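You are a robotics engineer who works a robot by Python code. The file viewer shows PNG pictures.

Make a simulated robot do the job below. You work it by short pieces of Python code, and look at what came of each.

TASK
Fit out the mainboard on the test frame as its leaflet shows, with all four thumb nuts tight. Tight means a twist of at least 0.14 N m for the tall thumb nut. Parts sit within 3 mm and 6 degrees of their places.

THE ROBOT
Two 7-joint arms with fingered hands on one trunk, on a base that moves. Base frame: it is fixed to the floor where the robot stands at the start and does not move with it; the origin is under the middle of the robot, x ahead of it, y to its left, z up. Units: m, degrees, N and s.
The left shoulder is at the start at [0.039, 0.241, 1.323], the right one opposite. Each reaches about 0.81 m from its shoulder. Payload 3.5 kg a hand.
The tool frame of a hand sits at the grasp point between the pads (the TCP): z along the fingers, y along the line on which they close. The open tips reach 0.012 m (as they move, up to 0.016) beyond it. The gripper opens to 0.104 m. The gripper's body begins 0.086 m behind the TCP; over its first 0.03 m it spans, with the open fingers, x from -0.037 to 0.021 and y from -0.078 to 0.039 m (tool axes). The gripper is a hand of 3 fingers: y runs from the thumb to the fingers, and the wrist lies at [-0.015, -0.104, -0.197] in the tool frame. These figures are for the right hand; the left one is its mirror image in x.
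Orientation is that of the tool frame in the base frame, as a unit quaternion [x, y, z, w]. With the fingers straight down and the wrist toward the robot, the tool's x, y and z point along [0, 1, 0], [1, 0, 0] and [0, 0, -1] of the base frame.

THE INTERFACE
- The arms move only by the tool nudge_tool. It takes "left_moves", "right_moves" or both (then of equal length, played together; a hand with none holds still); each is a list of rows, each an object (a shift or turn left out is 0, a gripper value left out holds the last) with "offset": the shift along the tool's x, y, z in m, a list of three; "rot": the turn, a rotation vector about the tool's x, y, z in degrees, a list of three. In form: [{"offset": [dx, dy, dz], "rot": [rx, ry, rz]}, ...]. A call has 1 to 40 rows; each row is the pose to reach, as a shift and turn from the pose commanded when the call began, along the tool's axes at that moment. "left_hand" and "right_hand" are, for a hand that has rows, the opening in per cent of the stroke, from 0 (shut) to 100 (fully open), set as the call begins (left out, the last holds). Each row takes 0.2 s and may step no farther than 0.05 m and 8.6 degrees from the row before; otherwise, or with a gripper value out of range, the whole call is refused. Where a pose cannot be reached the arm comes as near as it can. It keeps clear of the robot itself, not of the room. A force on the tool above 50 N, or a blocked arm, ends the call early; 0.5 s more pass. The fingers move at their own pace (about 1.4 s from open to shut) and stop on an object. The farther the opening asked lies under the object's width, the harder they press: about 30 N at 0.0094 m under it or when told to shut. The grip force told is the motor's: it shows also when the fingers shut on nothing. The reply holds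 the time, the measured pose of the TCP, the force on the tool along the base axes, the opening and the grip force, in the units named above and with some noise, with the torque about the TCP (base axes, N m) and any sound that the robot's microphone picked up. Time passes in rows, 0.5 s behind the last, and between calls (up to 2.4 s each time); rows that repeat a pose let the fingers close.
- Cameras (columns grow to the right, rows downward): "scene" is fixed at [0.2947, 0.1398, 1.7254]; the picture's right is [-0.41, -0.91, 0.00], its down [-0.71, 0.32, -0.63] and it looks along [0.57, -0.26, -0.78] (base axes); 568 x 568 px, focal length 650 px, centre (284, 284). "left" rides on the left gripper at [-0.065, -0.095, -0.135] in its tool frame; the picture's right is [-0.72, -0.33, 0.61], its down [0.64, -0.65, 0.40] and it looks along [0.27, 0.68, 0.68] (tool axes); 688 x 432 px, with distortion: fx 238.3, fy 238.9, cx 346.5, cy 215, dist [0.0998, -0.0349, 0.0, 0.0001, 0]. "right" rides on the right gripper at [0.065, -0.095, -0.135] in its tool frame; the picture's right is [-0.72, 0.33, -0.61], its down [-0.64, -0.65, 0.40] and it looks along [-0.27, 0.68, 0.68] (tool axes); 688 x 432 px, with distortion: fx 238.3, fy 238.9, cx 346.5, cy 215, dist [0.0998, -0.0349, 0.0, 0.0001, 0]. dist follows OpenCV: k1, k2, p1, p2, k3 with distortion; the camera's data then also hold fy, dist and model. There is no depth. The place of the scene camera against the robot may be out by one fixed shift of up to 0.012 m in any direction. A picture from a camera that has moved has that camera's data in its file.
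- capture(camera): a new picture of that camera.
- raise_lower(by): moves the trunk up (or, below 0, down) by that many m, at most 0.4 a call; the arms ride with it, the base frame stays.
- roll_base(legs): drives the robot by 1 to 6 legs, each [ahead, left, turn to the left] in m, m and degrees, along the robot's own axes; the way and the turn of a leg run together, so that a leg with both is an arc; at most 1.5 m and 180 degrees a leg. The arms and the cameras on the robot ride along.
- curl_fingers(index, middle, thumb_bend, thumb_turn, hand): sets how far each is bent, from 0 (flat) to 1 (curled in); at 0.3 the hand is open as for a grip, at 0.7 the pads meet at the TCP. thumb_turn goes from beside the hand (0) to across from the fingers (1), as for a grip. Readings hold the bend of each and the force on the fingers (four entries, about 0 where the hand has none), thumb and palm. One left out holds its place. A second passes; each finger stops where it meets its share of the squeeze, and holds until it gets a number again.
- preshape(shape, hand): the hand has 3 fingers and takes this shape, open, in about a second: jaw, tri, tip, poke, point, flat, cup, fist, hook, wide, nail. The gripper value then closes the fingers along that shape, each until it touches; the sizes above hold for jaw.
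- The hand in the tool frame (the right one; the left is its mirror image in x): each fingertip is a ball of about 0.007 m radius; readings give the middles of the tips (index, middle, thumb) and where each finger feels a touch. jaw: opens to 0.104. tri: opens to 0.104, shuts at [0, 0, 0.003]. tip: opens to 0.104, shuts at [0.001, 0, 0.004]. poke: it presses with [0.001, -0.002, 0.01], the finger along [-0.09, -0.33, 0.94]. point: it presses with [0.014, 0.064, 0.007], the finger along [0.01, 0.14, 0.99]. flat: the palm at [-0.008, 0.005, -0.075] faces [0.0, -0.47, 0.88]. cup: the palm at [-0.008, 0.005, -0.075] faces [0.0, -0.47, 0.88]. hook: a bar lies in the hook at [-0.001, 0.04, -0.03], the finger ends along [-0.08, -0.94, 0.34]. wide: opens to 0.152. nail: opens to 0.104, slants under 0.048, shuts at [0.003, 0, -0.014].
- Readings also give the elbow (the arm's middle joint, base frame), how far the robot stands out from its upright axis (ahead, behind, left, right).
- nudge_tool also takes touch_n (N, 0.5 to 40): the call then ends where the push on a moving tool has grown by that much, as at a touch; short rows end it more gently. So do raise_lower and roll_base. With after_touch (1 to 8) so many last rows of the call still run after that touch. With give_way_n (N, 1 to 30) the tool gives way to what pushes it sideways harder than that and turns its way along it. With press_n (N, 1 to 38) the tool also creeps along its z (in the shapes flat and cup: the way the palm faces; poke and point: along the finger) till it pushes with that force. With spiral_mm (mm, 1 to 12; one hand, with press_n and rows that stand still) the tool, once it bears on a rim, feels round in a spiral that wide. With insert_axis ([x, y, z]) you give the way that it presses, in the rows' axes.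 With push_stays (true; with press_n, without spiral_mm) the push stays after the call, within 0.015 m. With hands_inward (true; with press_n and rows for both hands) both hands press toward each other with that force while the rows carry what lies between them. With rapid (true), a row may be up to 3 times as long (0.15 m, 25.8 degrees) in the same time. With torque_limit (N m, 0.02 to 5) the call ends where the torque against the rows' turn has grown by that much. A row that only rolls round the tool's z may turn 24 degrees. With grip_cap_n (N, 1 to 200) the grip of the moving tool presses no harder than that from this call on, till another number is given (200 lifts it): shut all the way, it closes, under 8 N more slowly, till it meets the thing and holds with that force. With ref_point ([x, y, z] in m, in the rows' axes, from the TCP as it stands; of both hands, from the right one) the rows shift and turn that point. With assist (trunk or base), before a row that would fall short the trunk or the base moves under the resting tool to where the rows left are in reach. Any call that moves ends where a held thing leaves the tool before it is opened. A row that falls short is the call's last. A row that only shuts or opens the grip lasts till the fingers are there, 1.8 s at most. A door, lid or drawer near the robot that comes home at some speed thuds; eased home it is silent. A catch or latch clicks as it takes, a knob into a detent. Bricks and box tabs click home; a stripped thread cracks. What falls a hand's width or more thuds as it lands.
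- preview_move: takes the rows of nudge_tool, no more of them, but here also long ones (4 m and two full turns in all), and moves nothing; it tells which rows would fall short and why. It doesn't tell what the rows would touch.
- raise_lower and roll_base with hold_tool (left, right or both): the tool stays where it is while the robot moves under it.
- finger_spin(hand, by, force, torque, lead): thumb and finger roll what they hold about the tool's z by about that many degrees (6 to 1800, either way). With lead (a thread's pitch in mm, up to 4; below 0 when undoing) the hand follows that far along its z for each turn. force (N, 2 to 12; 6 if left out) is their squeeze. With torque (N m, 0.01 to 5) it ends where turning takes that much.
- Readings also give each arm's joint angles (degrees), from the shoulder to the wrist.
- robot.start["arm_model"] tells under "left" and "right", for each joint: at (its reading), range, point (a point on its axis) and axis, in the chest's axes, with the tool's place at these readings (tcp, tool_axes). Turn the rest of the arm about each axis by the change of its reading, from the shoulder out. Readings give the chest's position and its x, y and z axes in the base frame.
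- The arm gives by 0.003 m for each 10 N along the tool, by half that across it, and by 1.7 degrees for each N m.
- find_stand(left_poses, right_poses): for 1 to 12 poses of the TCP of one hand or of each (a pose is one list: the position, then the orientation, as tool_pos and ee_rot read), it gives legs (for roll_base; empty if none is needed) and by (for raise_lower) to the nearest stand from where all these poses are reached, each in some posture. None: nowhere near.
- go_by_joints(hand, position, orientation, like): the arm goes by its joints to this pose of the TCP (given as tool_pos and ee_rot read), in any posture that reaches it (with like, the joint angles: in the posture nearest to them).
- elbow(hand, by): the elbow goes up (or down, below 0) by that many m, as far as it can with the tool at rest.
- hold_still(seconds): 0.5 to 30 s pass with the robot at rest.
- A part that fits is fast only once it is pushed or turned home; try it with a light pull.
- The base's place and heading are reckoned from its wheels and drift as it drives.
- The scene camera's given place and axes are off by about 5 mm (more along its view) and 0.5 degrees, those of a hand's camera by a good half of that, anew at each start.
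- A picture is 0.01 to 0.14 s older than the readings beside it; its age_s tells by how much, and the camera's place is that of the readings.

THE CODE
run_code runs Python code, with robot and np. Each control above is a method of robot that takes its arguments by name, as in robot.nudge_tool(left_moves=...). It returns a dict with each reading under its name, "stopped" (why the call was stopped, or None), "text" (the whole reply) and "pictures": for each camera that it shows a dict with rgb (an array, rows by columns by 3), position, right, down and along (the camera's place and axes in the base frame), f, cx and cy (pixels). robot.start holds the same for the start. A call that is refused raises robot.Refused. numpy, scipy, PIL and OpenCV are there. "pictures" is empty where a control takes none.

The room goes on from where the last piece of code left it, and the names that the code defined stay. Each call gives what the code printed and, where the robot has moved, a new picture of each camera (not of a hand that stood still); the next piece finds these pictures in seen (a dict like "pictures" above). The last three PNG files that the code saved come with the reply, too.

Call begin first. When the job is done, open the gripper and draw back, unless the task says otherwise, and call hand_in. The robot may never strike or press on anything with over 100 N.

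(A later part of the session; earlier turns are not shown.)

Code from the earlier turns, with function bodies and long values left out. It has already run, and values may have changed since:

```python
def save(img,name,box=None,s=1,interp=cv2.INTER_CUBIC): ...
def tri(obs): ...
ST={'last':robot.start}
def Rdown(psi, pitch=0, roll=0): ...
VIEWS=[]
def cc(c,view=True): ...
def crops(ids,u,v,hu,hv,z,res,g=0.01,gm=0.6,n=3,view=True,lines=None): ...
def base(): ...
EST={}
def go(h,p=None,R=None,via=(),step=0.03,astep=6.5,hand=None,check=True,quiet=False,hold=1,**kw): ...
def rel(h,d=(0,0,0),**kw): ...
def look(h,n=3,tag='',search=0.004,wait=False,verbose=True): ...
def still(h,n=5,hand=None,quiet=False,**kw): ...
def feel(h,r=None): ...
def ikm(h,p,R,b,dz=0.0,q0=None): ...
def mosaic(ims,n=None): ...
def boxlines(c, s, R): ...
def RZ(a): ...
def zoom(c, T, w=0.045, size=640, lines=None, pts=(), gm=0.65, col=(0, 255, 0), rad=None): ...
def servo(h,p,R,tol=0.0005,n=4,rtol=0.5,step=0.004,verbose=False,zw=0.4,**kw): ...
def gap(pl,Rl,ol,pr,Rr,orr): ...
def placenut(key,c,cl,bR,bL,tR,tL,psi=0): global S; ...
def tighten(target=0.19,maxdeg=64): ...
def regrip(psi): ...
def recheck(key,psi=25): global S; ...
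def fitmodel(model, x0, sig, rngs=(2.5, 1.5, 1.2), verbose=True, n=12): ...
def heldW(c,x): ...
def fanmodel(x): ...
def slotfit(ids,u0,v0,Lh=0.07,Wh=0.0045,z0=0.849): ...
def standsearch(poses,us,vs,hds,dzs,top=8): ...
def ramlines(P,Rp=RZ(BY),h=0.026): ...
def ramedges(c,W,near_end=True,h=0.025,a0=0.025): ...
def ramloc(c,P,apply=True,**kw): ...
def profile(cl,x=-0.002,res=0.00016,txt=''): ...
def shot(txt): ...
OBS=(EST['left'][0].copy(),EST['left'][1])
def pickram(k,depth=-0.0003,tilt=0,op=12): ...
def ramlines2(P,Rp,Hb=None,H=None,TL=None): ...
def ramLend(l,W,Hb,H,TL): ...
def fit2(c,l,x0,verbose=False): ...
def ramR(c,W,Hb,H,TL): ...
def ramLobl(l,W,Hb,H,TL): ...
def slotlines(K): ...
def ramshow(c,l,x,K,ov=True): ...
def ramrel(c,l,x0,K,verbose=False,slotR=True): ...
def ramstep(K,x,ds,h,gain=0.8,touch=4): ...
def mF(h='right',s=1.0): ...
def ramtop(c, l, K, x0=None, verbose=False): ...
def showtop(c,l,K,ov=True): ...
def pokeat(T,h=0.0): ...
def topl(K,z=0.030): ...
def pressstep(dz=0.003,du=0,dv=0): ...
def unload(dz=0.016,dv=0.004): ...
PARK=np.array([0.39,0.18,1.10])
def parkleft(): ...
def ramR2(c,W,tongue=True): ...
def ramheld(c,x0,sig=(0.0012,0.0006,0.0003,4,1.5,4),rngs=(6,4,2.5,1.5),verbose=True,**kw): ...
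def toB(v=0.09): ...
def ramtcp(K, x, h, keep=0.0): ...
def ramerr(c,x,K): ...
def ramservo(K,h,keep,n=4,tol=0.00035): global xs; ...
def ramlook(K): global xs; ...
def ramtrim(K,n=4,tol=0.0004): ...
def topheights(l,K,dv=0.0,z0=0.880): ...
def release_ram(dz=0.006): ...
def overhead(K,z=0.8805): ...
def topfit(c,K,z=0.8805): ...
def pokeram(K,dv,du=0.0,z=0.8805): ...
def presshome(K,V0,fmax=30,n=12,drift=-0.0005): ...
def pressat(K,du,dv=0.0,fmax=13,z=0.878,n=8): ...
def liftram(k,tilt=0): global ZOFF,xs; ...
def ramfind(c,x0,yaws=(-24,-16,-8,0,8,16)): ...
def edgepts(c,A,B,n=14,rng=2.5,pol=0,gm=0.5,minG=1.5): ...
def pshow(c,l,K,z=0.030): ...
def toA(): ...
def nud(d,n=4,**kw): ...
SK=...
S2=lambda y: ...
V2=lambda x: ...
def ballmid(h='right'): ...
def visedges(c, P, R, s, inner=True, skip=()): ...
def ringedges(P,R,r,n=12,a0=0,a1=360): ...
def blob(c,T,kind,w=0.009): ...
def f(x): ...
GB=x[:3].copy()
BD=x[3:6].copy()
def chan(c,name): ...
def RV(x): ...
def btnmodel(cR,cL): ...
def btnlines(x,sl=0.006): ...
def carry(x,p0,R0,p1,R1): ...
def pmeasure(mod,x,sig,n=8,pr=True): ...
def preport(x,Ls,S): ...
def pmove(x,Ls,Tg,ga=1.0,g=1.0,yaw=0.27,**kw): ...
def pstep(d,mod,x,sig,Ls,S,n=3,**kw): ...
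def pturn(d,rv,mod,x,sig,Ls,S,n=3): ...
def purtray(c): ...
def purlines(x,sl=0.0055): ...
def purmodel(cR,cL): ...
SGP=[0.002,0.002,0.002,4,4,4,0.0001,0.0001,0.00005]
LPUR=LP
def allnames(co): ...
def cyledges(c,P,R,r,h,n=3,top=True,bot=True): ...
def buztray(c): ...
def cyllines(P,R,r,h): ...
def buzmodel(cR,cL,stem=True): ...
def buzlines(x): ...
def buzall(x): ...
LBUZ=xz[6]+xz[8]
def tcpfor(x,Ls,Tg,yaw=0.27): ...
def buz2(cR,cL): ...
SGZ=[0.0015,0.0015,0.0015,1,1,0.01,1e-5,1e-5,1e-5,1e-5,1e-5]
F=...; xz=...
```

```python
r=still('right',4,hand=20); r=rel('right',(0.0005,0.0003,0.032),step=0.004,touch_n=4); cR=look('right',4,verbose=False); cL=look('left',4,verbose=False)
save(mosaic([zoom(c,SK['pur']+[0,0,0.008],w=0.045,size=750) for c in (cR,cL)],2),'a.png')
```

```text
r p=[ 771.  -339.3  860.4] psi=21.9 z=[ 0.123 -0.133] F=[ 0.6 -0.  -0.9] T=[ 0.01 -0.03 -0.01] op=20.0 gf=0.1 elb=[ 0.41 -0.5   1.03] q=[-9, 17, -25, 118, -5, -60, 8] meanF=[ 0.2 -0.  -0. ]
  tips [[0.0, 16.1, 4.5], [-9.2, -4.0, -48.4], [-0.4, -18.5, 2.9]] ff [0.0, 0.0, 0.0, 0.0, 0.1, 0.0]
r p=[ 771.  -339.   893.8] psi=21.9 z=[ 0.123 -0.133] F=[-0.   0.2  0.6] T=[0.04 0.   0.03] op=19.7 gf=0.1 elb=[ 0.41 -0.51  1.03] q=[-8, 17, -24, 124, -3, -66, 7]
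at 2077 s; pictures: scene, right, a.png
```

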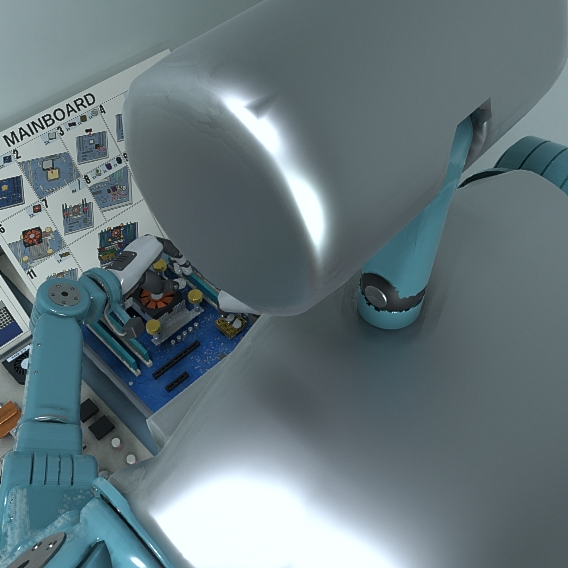

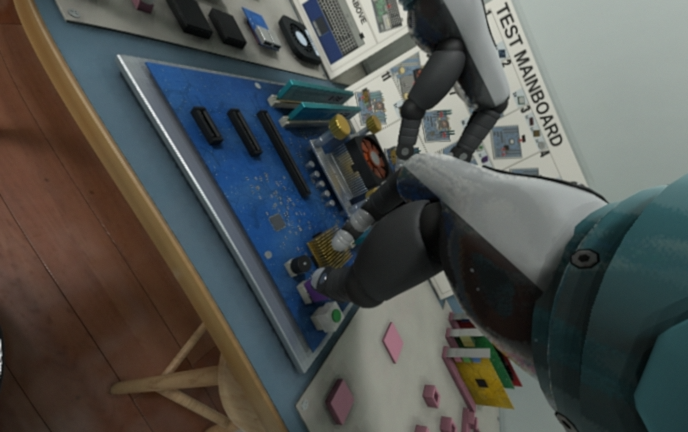

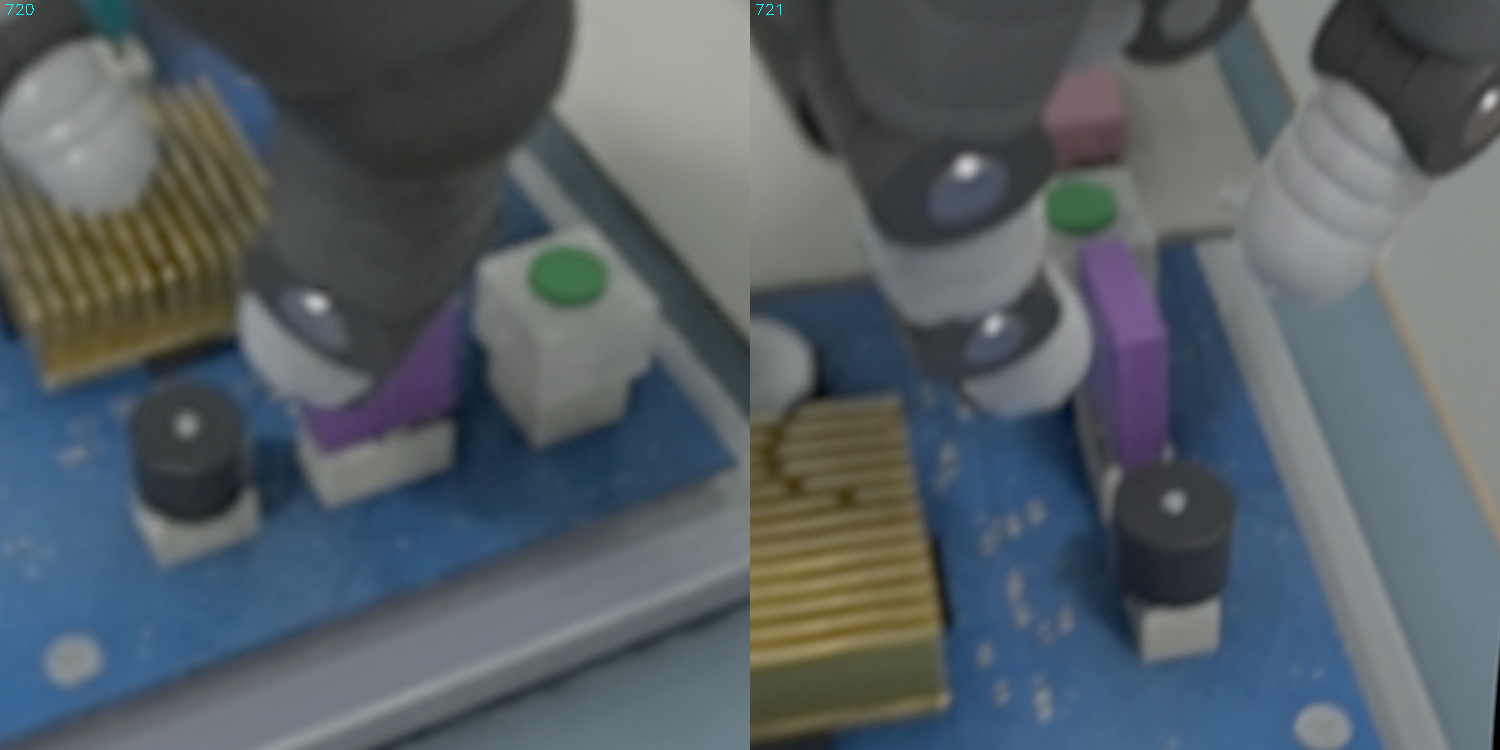

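```python
def plugfit(views,name,x0,sig=(0.002,0.002,0.001,4,4,5)):
    s={'pur':(0.0059,0.0179,0.0215),'btn':(0.0161,0.0161,0.012)}[name]
    def m(x):
        E=[]; P=x[:3]; R=RV(x)
        for c,skip in views:
            for nm,A,B in visedges(c,np.array(x0[:3]),RV(x0),s,inner=True,skip=skip):
                a_=RV(x0).inv().apply(A-x0[:3]); b_=RV(x0).inv().apply(B-x0[:3]); E.append((c,P+R.apply(a_),P+R.apply(b_)))
        return E
    x=fitmodel(m,x0[:6],sig,n=8,rngs=(2,1.3,1),verbose=False); print(name,np.round((x[:3]-SK[name])*1e3,1),np.round(x[3:6],1)); return x,boxlines(x[:3],s,RV(x))
W3=[]
for p,psi in (([0.775,-0.43,0.905],20),([0.80,-0.40,0.915],-5),([0.80,-0.45,0.91],5)):
    R=Rdown(psi,0,0); g_=gap(EST['left'][0],EST['left'][1],0.006,np.array(p),R,0.02); assert g_>0.03,g_
    r=go('right',p,R,via=[(EST['right'][0]*[1,1,0]+[0,0,0.912],EST['right'][1])],step=0.015,quiet=True); W3.append(look('right',6,verbose=False))
cL=look('left',6,verbose=False)
xp,Lp=plugfit([(c,()) for c in W3]+[(cL,('z1y+1','z1x+1'))],'pur',np.r_[0.7727,-0.3598,0.8714,0,0,4])
xb_,Lb=plugfit([(c,()) for c in W3],'btn',np.r_[0.7724,-0.3866,0.862,0,0,1])
save(mosaic([zoom(c,SK['pur']+[0,-0.008,0.01],w=0.035,size=750,lines=Lp+Lb) for c in W3+[cL]],2),'a.png')
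```

```text
pur [ 0.5 -0.  21.5] [-0.5  1.9  4. ]
btn [-0.   0.4 13.3] [-2.  -0.8  1. ]
at 2082 s; pictures: scene, right, a.png
```

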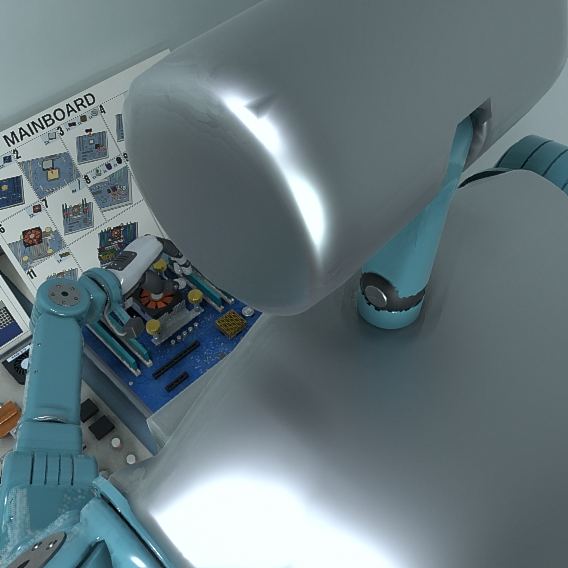

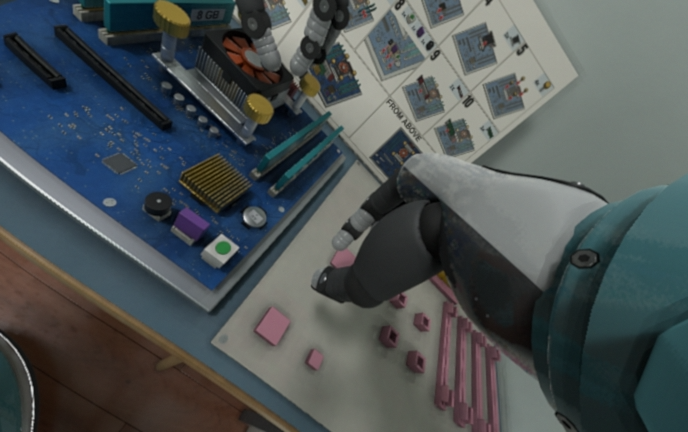

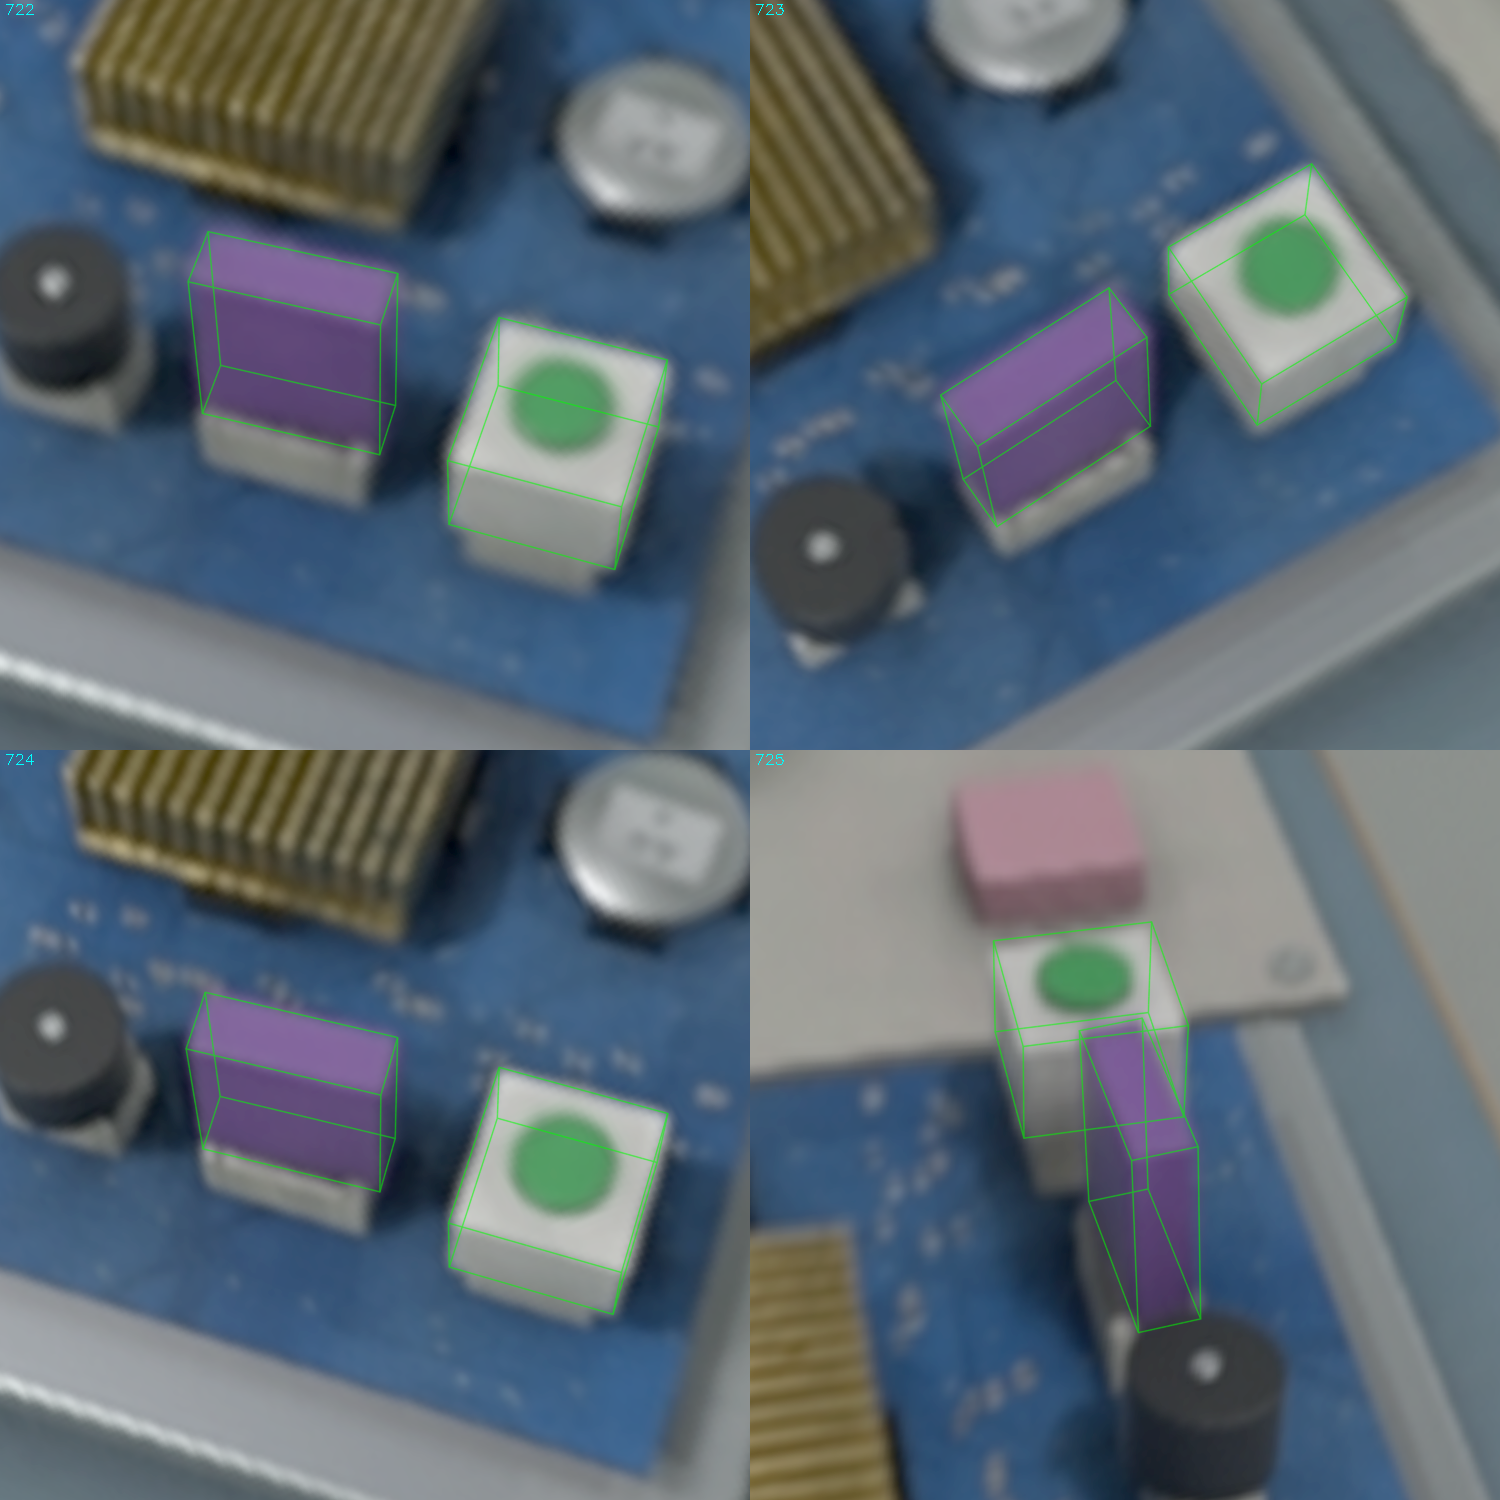

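```python
ob=[(cc(c),blob(c,[0.7724,-0.3866,0.864],'green',0.009)) for c in W3+[cL]]; P_,e_=tri(ob); print('green',np.round((P_-SK['btn'])*1e3,1),np.round(e_,2),' tray: green over holder',GB[2])
ob=[(cc(c),blob(c,[0.772,-0.336,0.861],'dot',0.004)) for c in W3+[cL]]; P_,e_=tri([o for o in ob if o[1] is not None]); print('dot',np.round((P_-SK['buz'])*1e3,1),np.round(e_,2),BD[2])
RB=Rdown(0.27,3,-5); BM3=np.array([0.0005,-0.0007,0.0033]); G=np.array([0.7724,-0.3602,0.8655])
r=go('right',G-RB.apply(BM3)+[0,0,0.025],RB,via=[([0.78,-0.38,0.912],RB)],step=0.015,quiet=True,hand=15); c=look('right',4,verbose=False)
c=servo('right',G-RB.apply(BM3),RB,tol=0.0005,n=4,touch_n=3.5); feel('right')
xq=np.r_[xp,0.0215,0.0179,0.0059]; 
def pmeas0(x):
    cR=look('right',4,verbose=False); cL=look('left',4,verbose=False); ST['cRL']=(cR,cL)
    def mod(y): return [e for k,e in enumerate(purmodel(cR,cL)(y)) if k not in (6,)]
    x=fitmodel(mod,x,SGP,n=8,verbose=False); preport(x,LPUR,SK['pur']); return x
xq=pmeas0(xq)
save(mosaic([zoom(c,SK['pur']+[0,0,0.012],w=0.03,size=750,lines=purlines(xq)) for c in ST['cRL']],2),'a.png')
```

```text
green [ 0.2  0.3 14. ] [[-0.1  0.1]
 [ 0.  -0.1]
 [-0.  -0.1]
 [-0.  -0.1]]  tray: green over holder 0.8431246724287602
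dot [-0.6  0.  10.8] [[ 0.2  0. ]
 [-0.1 -0. ]
 [-0.1  0.1]
 [ 0.1  0. ]] 0.8412088225226931
servo 4 p [ 773.42 -360.41  869.46] err [0.49 0.   0.6 ] rot [-0.12  0.17 -0.04] F [ 0.3 -0.6 -0.5]
  tips [[0.2, 14.1, 4.2], [-8.0, -3.0, -48.0], [0.1, -16.3, 2.4]] ff [0.0, 0.0, 0.1, 0.0, 0.0, 0.0]
top [ 772.6 -360.5  871.4] rot [-1.1  1.9  3.8] stem end - mouth [-0.4 -0.7 -5.5] tcp [ 773.4 -360.4  869.5]
at 2088 s; pictures: scene, right, a.png
```

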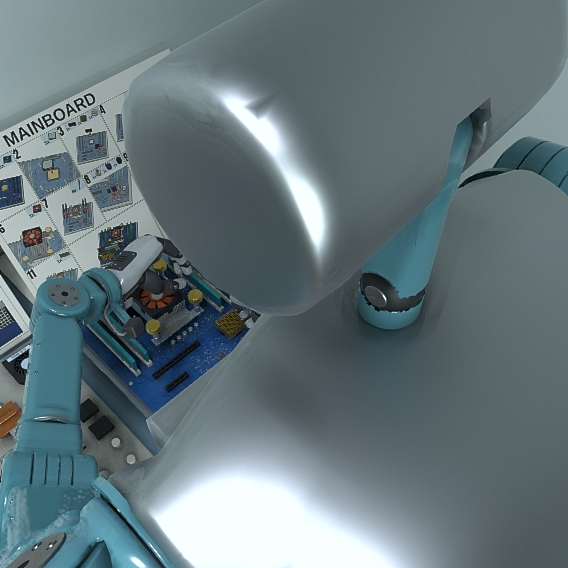

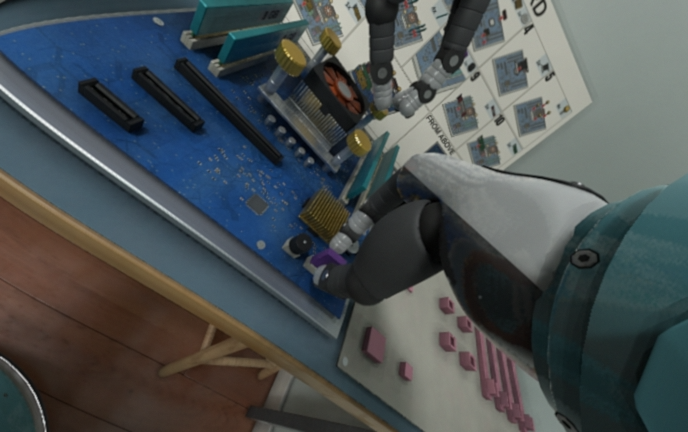

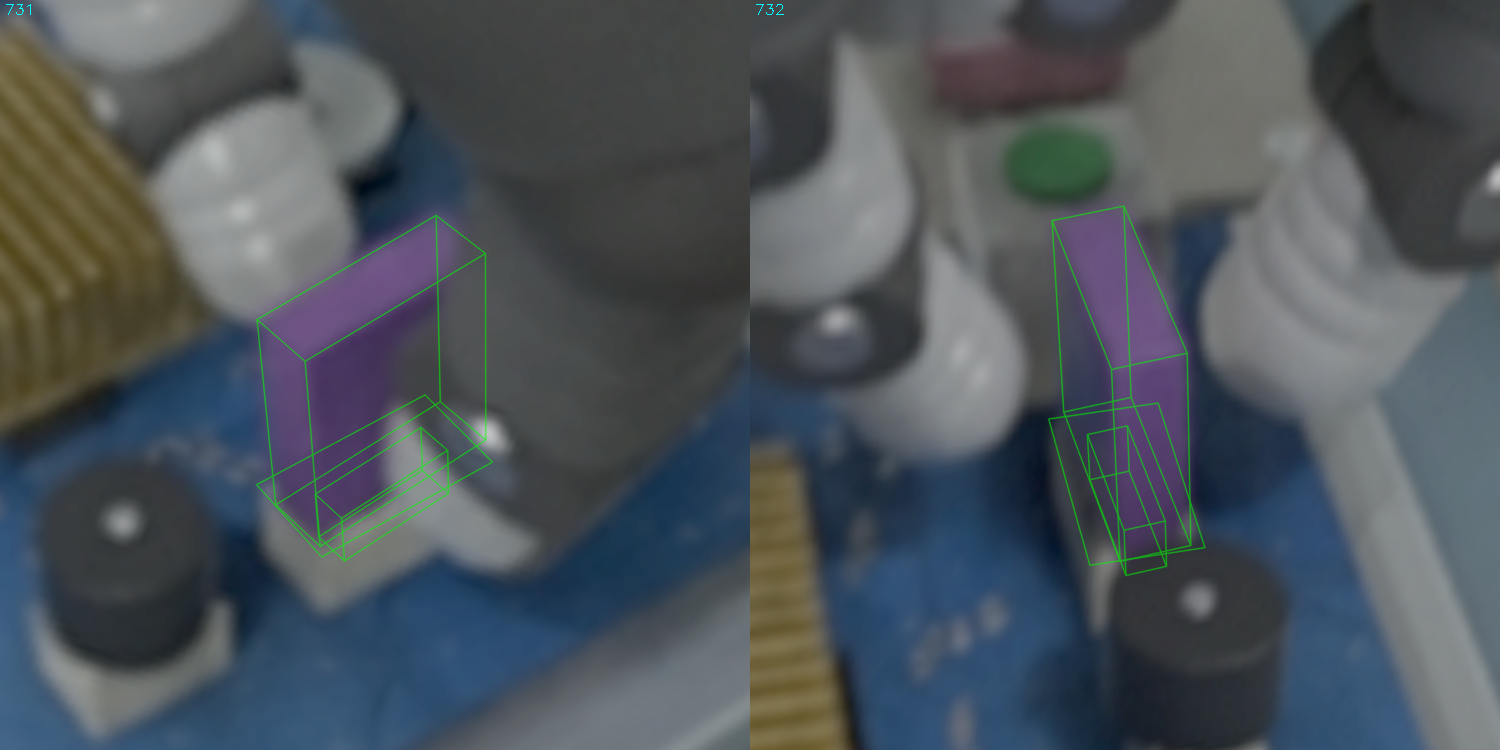

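```python
r=rel('right',(-0.0005,0,0),quiet=True)
r=still('right',10,hand=0,grip_cap_n=4); ST['F0']=np.zeros(3); xq=pmeas0(xq)
ST['pp']=(EST['right'][0].copy(),EST['right'][1])
def purmodel2(cR,cL): return lambda y:[e for k,e in enumerate(purmodel(cR,cL)(y)) if k not in (6,)]
if abs(xq[5]-0.27)>1.2:
    xq,F,r=pturn([np.clip(SK['pur'][0]-xq[0],-0.0005,0.0005),0,0],[0,0,np.clip(-1.0-xq[5],-5,5)],purmodel2,xq,SGP,LPUR,SK['pur']); feel('right')
save(mosaic([zoom(c,SK['pur']+[0,0,0.012],w=0.03,size=750,lines=purlines(xq)) for c in ST['cRL']],2),'a.png')
```

```text
r p=[ 771.9 -360.5  867.7] psi=0.3 z=[ 0.05 -0.09] F=[ 1.2 -0.6 -0.1] T=[-0.01 -0.01 -0.01] op=1.5 gf=4.1 elb=[ 0.41 -0.47  1.03] q=[-10, 11, -21, 119, -15, -68, 24] {'right_touch': [[0.001, 0.0024, 0.0036], None, [0.0, -0.0031, 0.0033]]} meanF=[ 0.6 -0.3  0. ]
  tips [[0.9, 7.0, 3.7], [-8.3, -2.1, -54.4], [-0.2, -9.4, 2.5]] ff [4.8, 0.0, 0.0, 0.0, 4.2, 0.0]
top [ 771.3 -360.3  871.7] rot [-3.3 -0.8  3.3] stem end - mouth [-0.5 -1.5 -5.3] tcp [ 772.6 -360.9  868.5]
F [ 0.2 -0.5  0.1] None None top [ 771.8 -360.   871.5] rot [-3.5  1.2  1. ] stem end - mouth [-0.8 -1.3 -5.5] tcp [ 773.3 -360.7  868.7]
  tips [[0.9, 7.0, 3.7], [-8.3, -2.1, -54.4], [-0.2, -9.4, 2.5]] ff [4.3, 0.0, 0.0, 0.0, 4.4, 0.0]
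at 2093 s; pictures: scene, right, a.png
```

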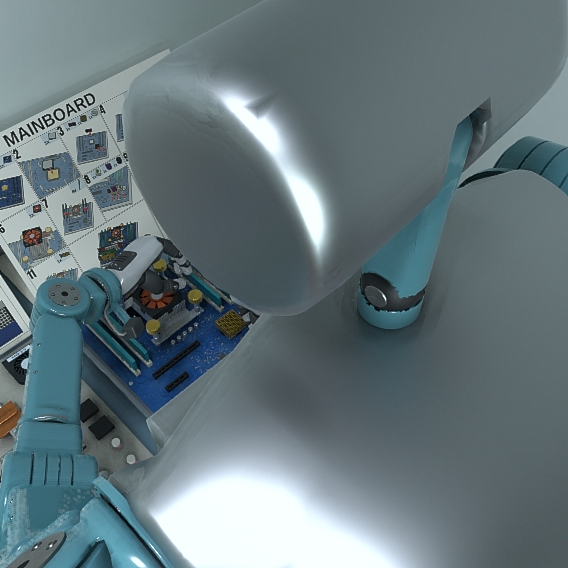

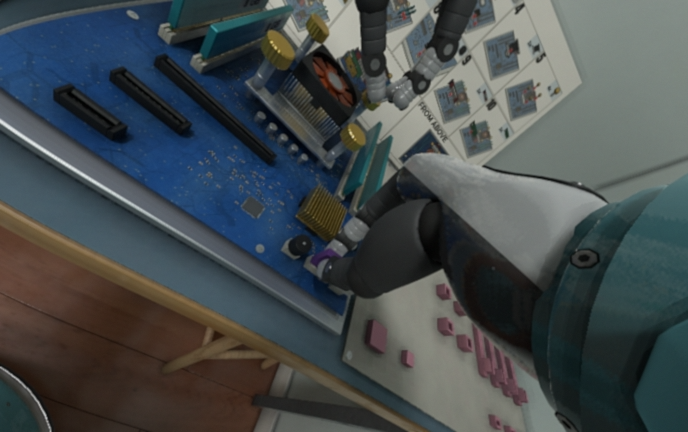

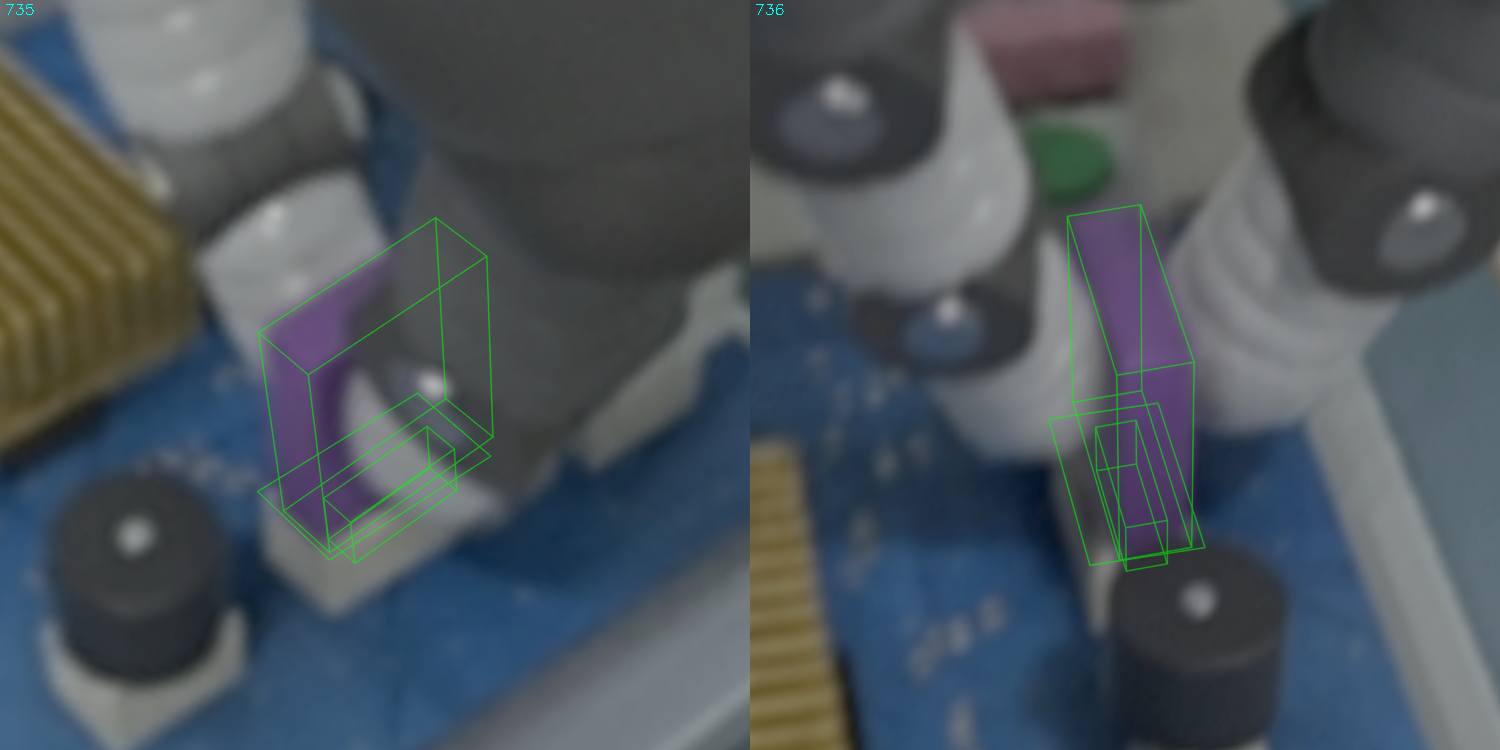

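```python
xq[3]=0; xq,F,r=pturn([0.0002,0,0],[0,0,-1.5],purmodel2,xq,SGP,LPUR,SK['pur'])
r=still('right',6,hand=14); r=rel('right',(0,0,0.025),step=0.004,touch_n=4)
W3=[]
for p,psi in (([0.80,-0.40,0.915],-5),([0.775,-0.43,0.905],20)):
    R=Rdown(psi,0,0)
    r=go('right',p,R,via=[(EST['right'][0]*[1,1,0]+[0,0,0.912],EST['right'][1])],step=0.015,quiet=True); W3.append(look('right',6,verbose=False))
cL=look('left',6,verbose=False)
xp,Lp=plugfit([(c,()) for c in W3]+[(cL,('z1y+1','z1x+1'))],'pur',np.r_[0.7721,-0.3602,0.8714,0,0,1])
save(mosaic([zoom(c,SK['pur']+[0,-0.0,0.01],w=0.035,size=600,lines=Lp) for c in W3+[cL]],3),'a.png')
```

```text
F [ 1.3  0.2 -0.4] None None top [ 771.5 -360.7  871.7] rot [-1.1 -1.4  1. ] stem end - mouth [ 0.1 -0.9 -5.3] tcp [ 773.  -361.2  868.5]
r p=[ 770.7 -360.3  866.6] psi=-5.3 z=[ 0.044 -0.097] F=[-0.4 -0.1 -0.1] T=[ 0.01 -0.04  0.  ] op=16.0 gf=0.2 elb=[ 0.41 -0.48  1.03] q=[-8, 12, -25, 118, -20, -71, 34] meanF=[0.3 0.  0.2]
  tips [[-0.3, 14.2, 4.2], [-9.0, -4.0, -47.6], [-0.2, -14.6, 3.4]] ff [0.0, 0.0, 0.1, 0.0, 0.0, 0.0]
r p=[ 771.4 -361.3  894.3] psi=-5.2 z=[ 0.041 -0.095] F=[-0.1  0.4 -0.4] T=[ 0.01 -0.01  0.02] op=16.0 gf=0.1 elb=[ 0.42 -0.48  1.03] q=[-8, 12, -25, 123, -18, -76, 31]
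pur [-0.7 -0.  21.7] [-0.2 -1.   0.9]
at 2102 s; pictures: scene, right, a.png
```

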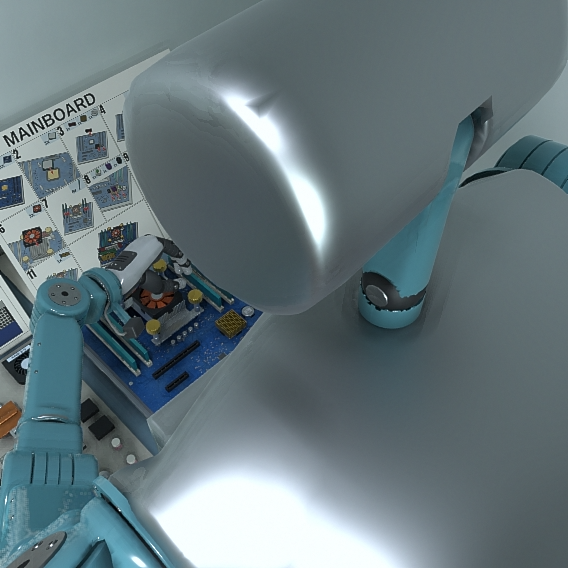

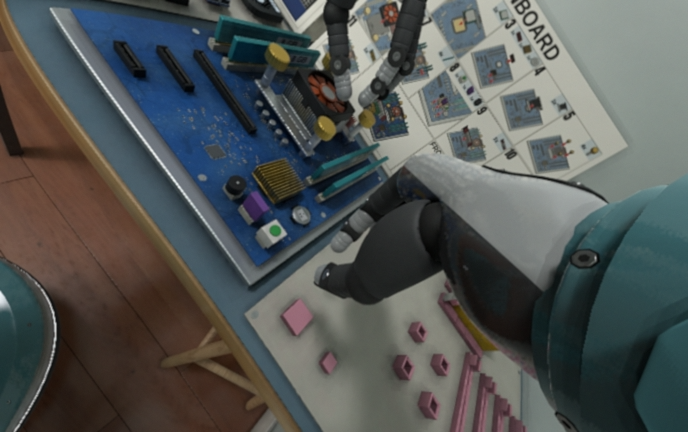

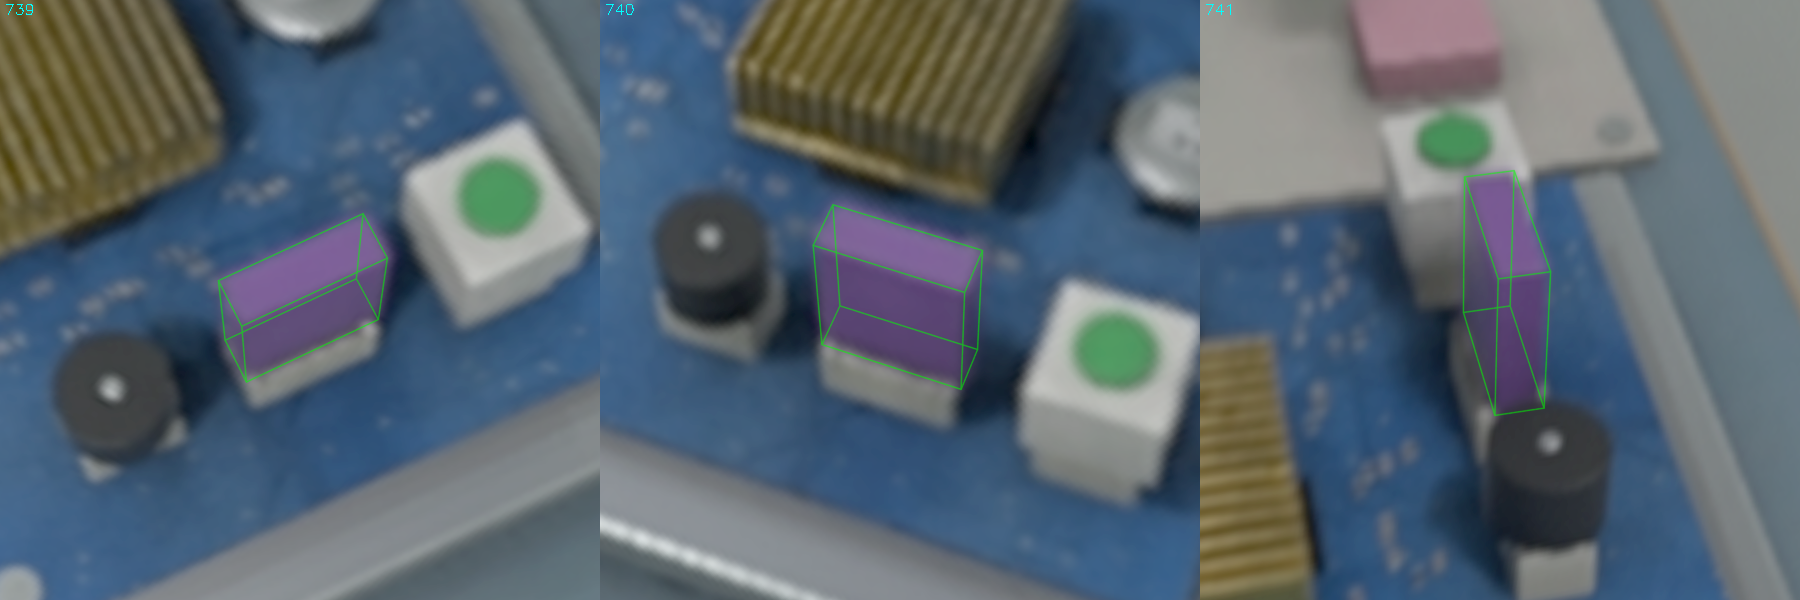

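```python
r=go('left',EST['left'][0]+[0,0.02,0.05],EST['left'][1],step=0.02,quiet=True)
b_=base(); r=go('left',[b_[0]+PARK[0],b_[1]+PARK[1],PARK[2]],OBS[1],via=[([0.84,-0.12,1.06],OBS[1])],step=0.03)
SV=[]
for p,psi in (([0.84,-0.37,0.925],10),([0.875,-0.32,0.925],0),([0.84,-0.28,0.925],10),([0.80,-0.27,0.90],15)):
    R=Rdown(psi,0,0); print(ikm('right',p,R,base(),0,ST['last']['right_joint angles']),round(gap(EST['left'][0],EST['left'][1],0.006,np.array(p),R,0.02),3))
    r=go('right',p,R,via=[(EST['right'][0]*[1,1,0]+[0,0,0.927],EST['right'][1]),(np.array(p)*[1,1,0]+[0,0,0.927],R)],step=0.02,quiet=True); SV.append(look('right',6)['id'])
save(crops(SV,0.80,-0.225,0.05,0.075,0.852,0.0002,n=2),'a.png')
```

```text
l p=[ 796.    -4.8 1101.6] psi=-40.3 z=[ 0.084 -0.636] F=[0.2 0.2 0.9] T=[ 0.02 -0.01  0.  ] op=6.8 gf=0.1 elb=[0.47 0.31 1.15] q=[1, 56, -6, 122, 104, -41, -26]
{'err': 0.0, 'marg': 27, 'q': [9, 24, -23, 117, 12, -76, 21], 'elb': [0.51, -0.54, 1.05]} 0.287
locate 742 r [54, 58] inl 111 med 0.10 dTCP mm [-0.02  0.93 -0.34] drot [0.04 0.01 0.02]
  vis p [ 838.89 -369.49  924.69] est err [ 0.46 -0.51  0.35] psi 10.34 [-0.0077 -0.0007]
{'err': 0.0, 'marg': 33, 'q': [16, 11, -28, 107, -2, -81, 30], 'elb': [0.54, -0.47, 1.04]} 0.214
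locate 743 r [50, 57] inl 107 med 0.09 dTCP mm [-0.29  0.1  -1.7 ] drot [ 0.06  0.05 -0.05]
  vis p [ 874.97 -319.9   924.49] est err [0.01 0.05 0.54] psi 0.11 [0.0006 0.0011]
{'err': 0.0, 'marg': 31, 'q': [14, 12, -34, 112, 0, -81, 27], 'elb': [0.53, -0.47, 1.04]} 0.202
locate 744 r [43, 47] inl 90 med 0.11 dTCP mm [1.58 0.42 0.2 ] drot [ 0.02 -0.05 -0.07]
  vis p [ 839.34 -280.13  925.04] est err [ 0.35  0.2  -0.13] psi 9.67 [0.0046 0.0006]
{'err': 0.0, 'marg': 28, 'q': [7, 15, -36, 116, -1, -76, 26], 'elb': [0.5, -0.49, 1.03]} 0.223
locate 745 r [30, 45] inl 75 med 0.12 dTCP mm [ 1.74  1.24 -0.63] drot [ 0.04 -0.12 -0.05]
  vis p [ 802.98 -270.31  899.34] est err [-2.83  0.3   0.62] psi 15.13 [ 0.0006 -0.0039]
at 2112 s; pictures: scene, right, left, a.png
```

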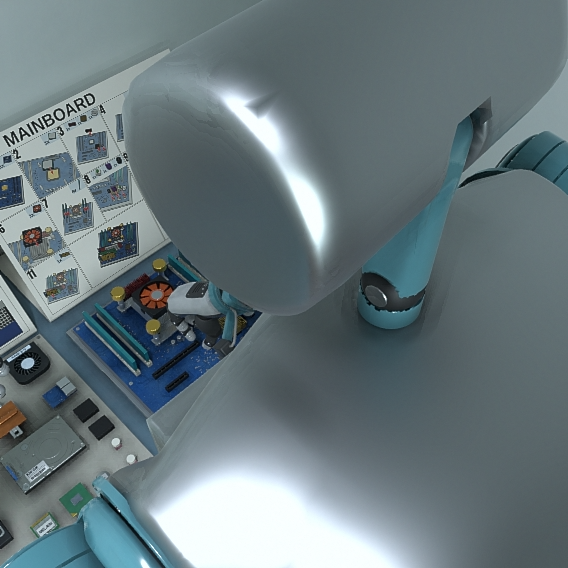

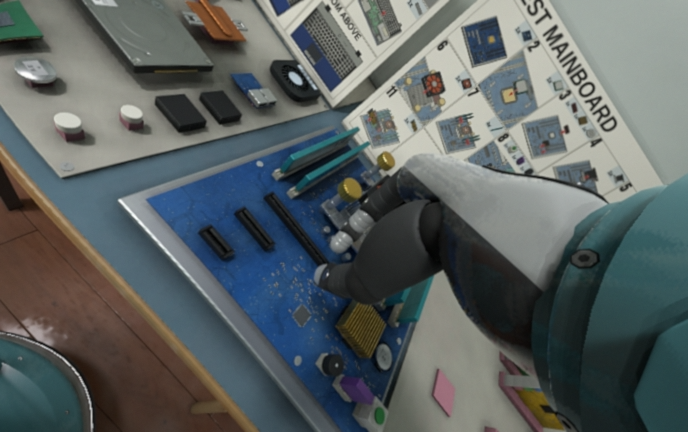

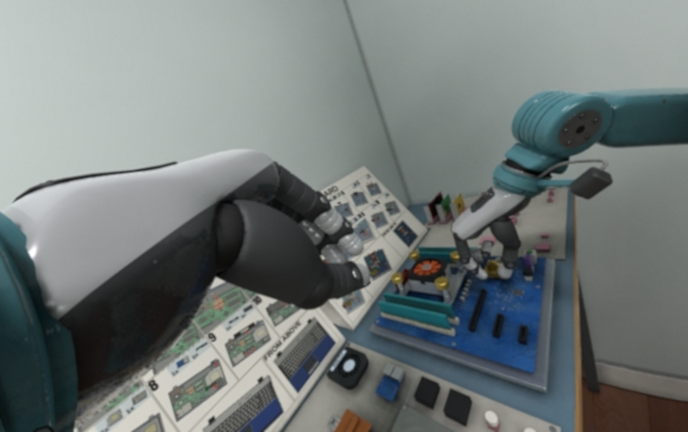

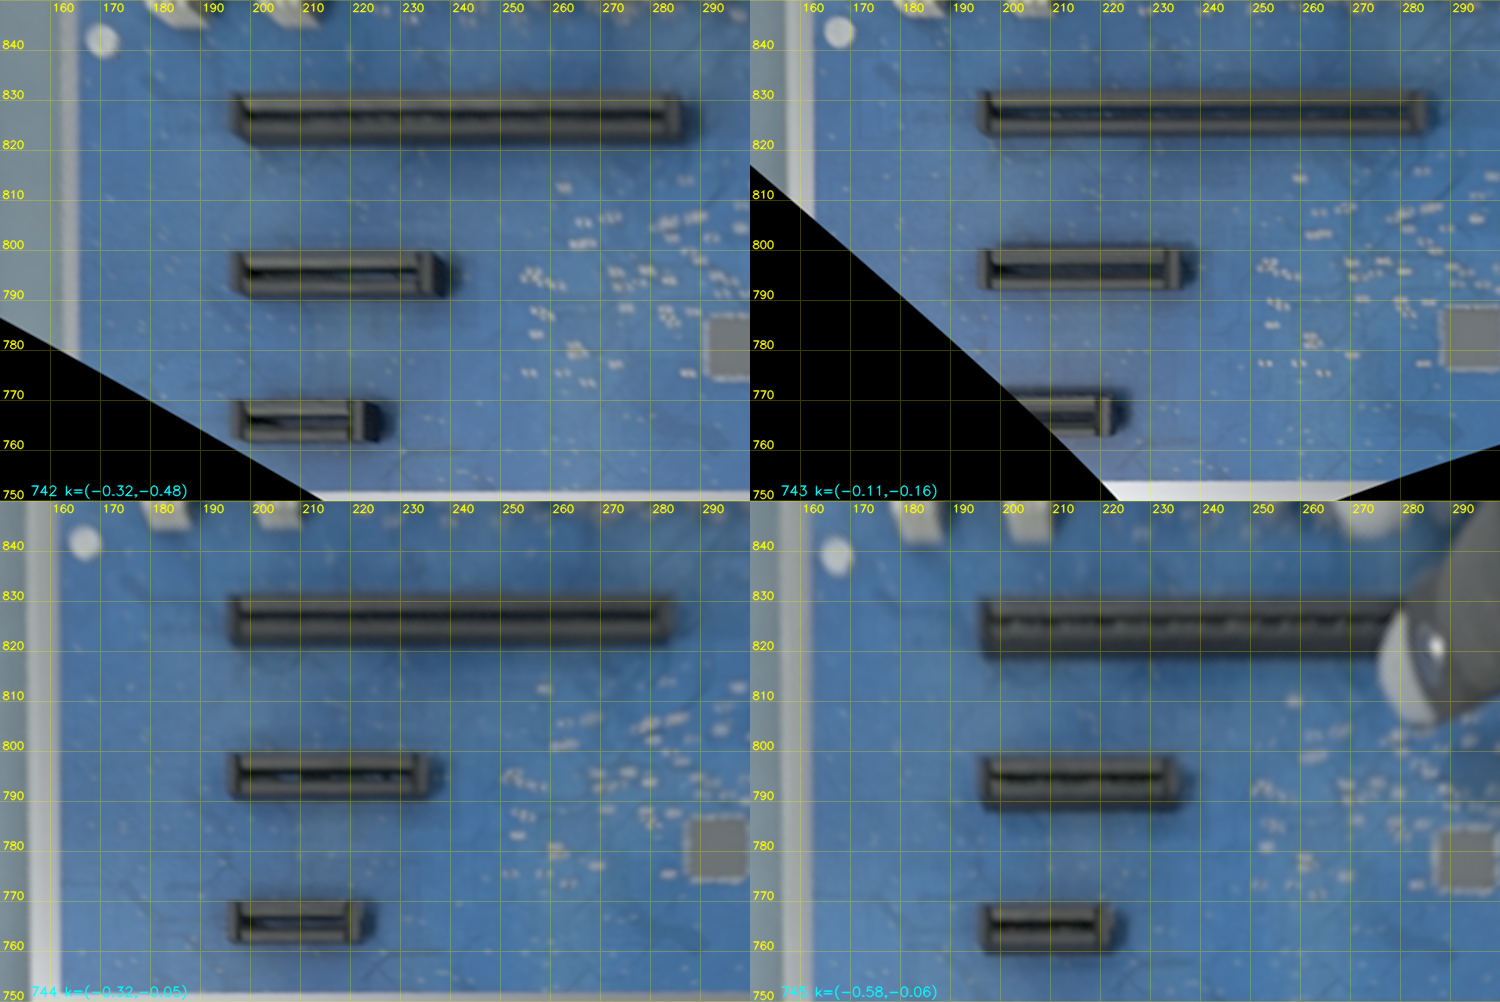

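```python
CS={}
def cslotfit(ids,x0):
    R=RZ(0.27); s0=(x0[3],x0[4],x0[2]-0.8428)
    base_E=[]
    for i in ids:
        c=VIEWS[i]
        for nm,A,B in visedges(c,np.array(x0[:3]),R,s0,inner=False):
            if nm[0]=='z':
                a_=R.inv().apply(A-x0[:3])/s0; b_=R.inv().apply(B-x0[:3])/s0
                if nm[1]=='1' and nm[2]=='y': continue
                base_E.append((c,a_,b_))
    def m(x):
        s=np.array([x[3],x[4],x[2]-0.8428]); return [(c,x[:3]+R.apply(a*s),x[:3]+R.apply(b*s)) for c,a,b in base_E]
    x=fitmodel(m,x0,[0.002,0.002,0.002,0.001,0.003],n=10,rngs=(2,1.3,1),verbose=False); print(np.round(x*1e3,1)); return x
CS['red']=cslotfit([742,743,744,724,739],np.array([0.8280,-0.2402,0.8495,0.0085,0.090]))
CS['grn']=cslotfit([742,743,744,745,739],np.array([0.7965,-0.2155,0.8495,0.0085,0.040]))
CS['yel']=cslotfit([742,744,745,739,740],np.array([0.7668,-0.2088,0.8495,0.0085,0.0265]))
L_=[boxlines(x[:3],(x[3],x[4],0.001),RZ(0.27))[0] for x in CS.values()]
save(crops([742,743,744,745],0.797,-0.24,0.04,0.055,0.8497,0.00013,n=2,lines=L_,g=0),'a.png')
ims=[zoom(VIEWS[i],[1.015,-0.67,0.855],w=0.11,size=700) for i in (294,295,296,596,633,670)]
save(mosaic(ims,3),'b.png')
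```

```text
[ 828.6 -240.8  850.4    8.1   88.9]
[ 796.5 -216.   850.5    8.    38.8]
[ 766.6 -209.6  850.5    8.2   25.6]
at 2112 s; pictures: a.png
```

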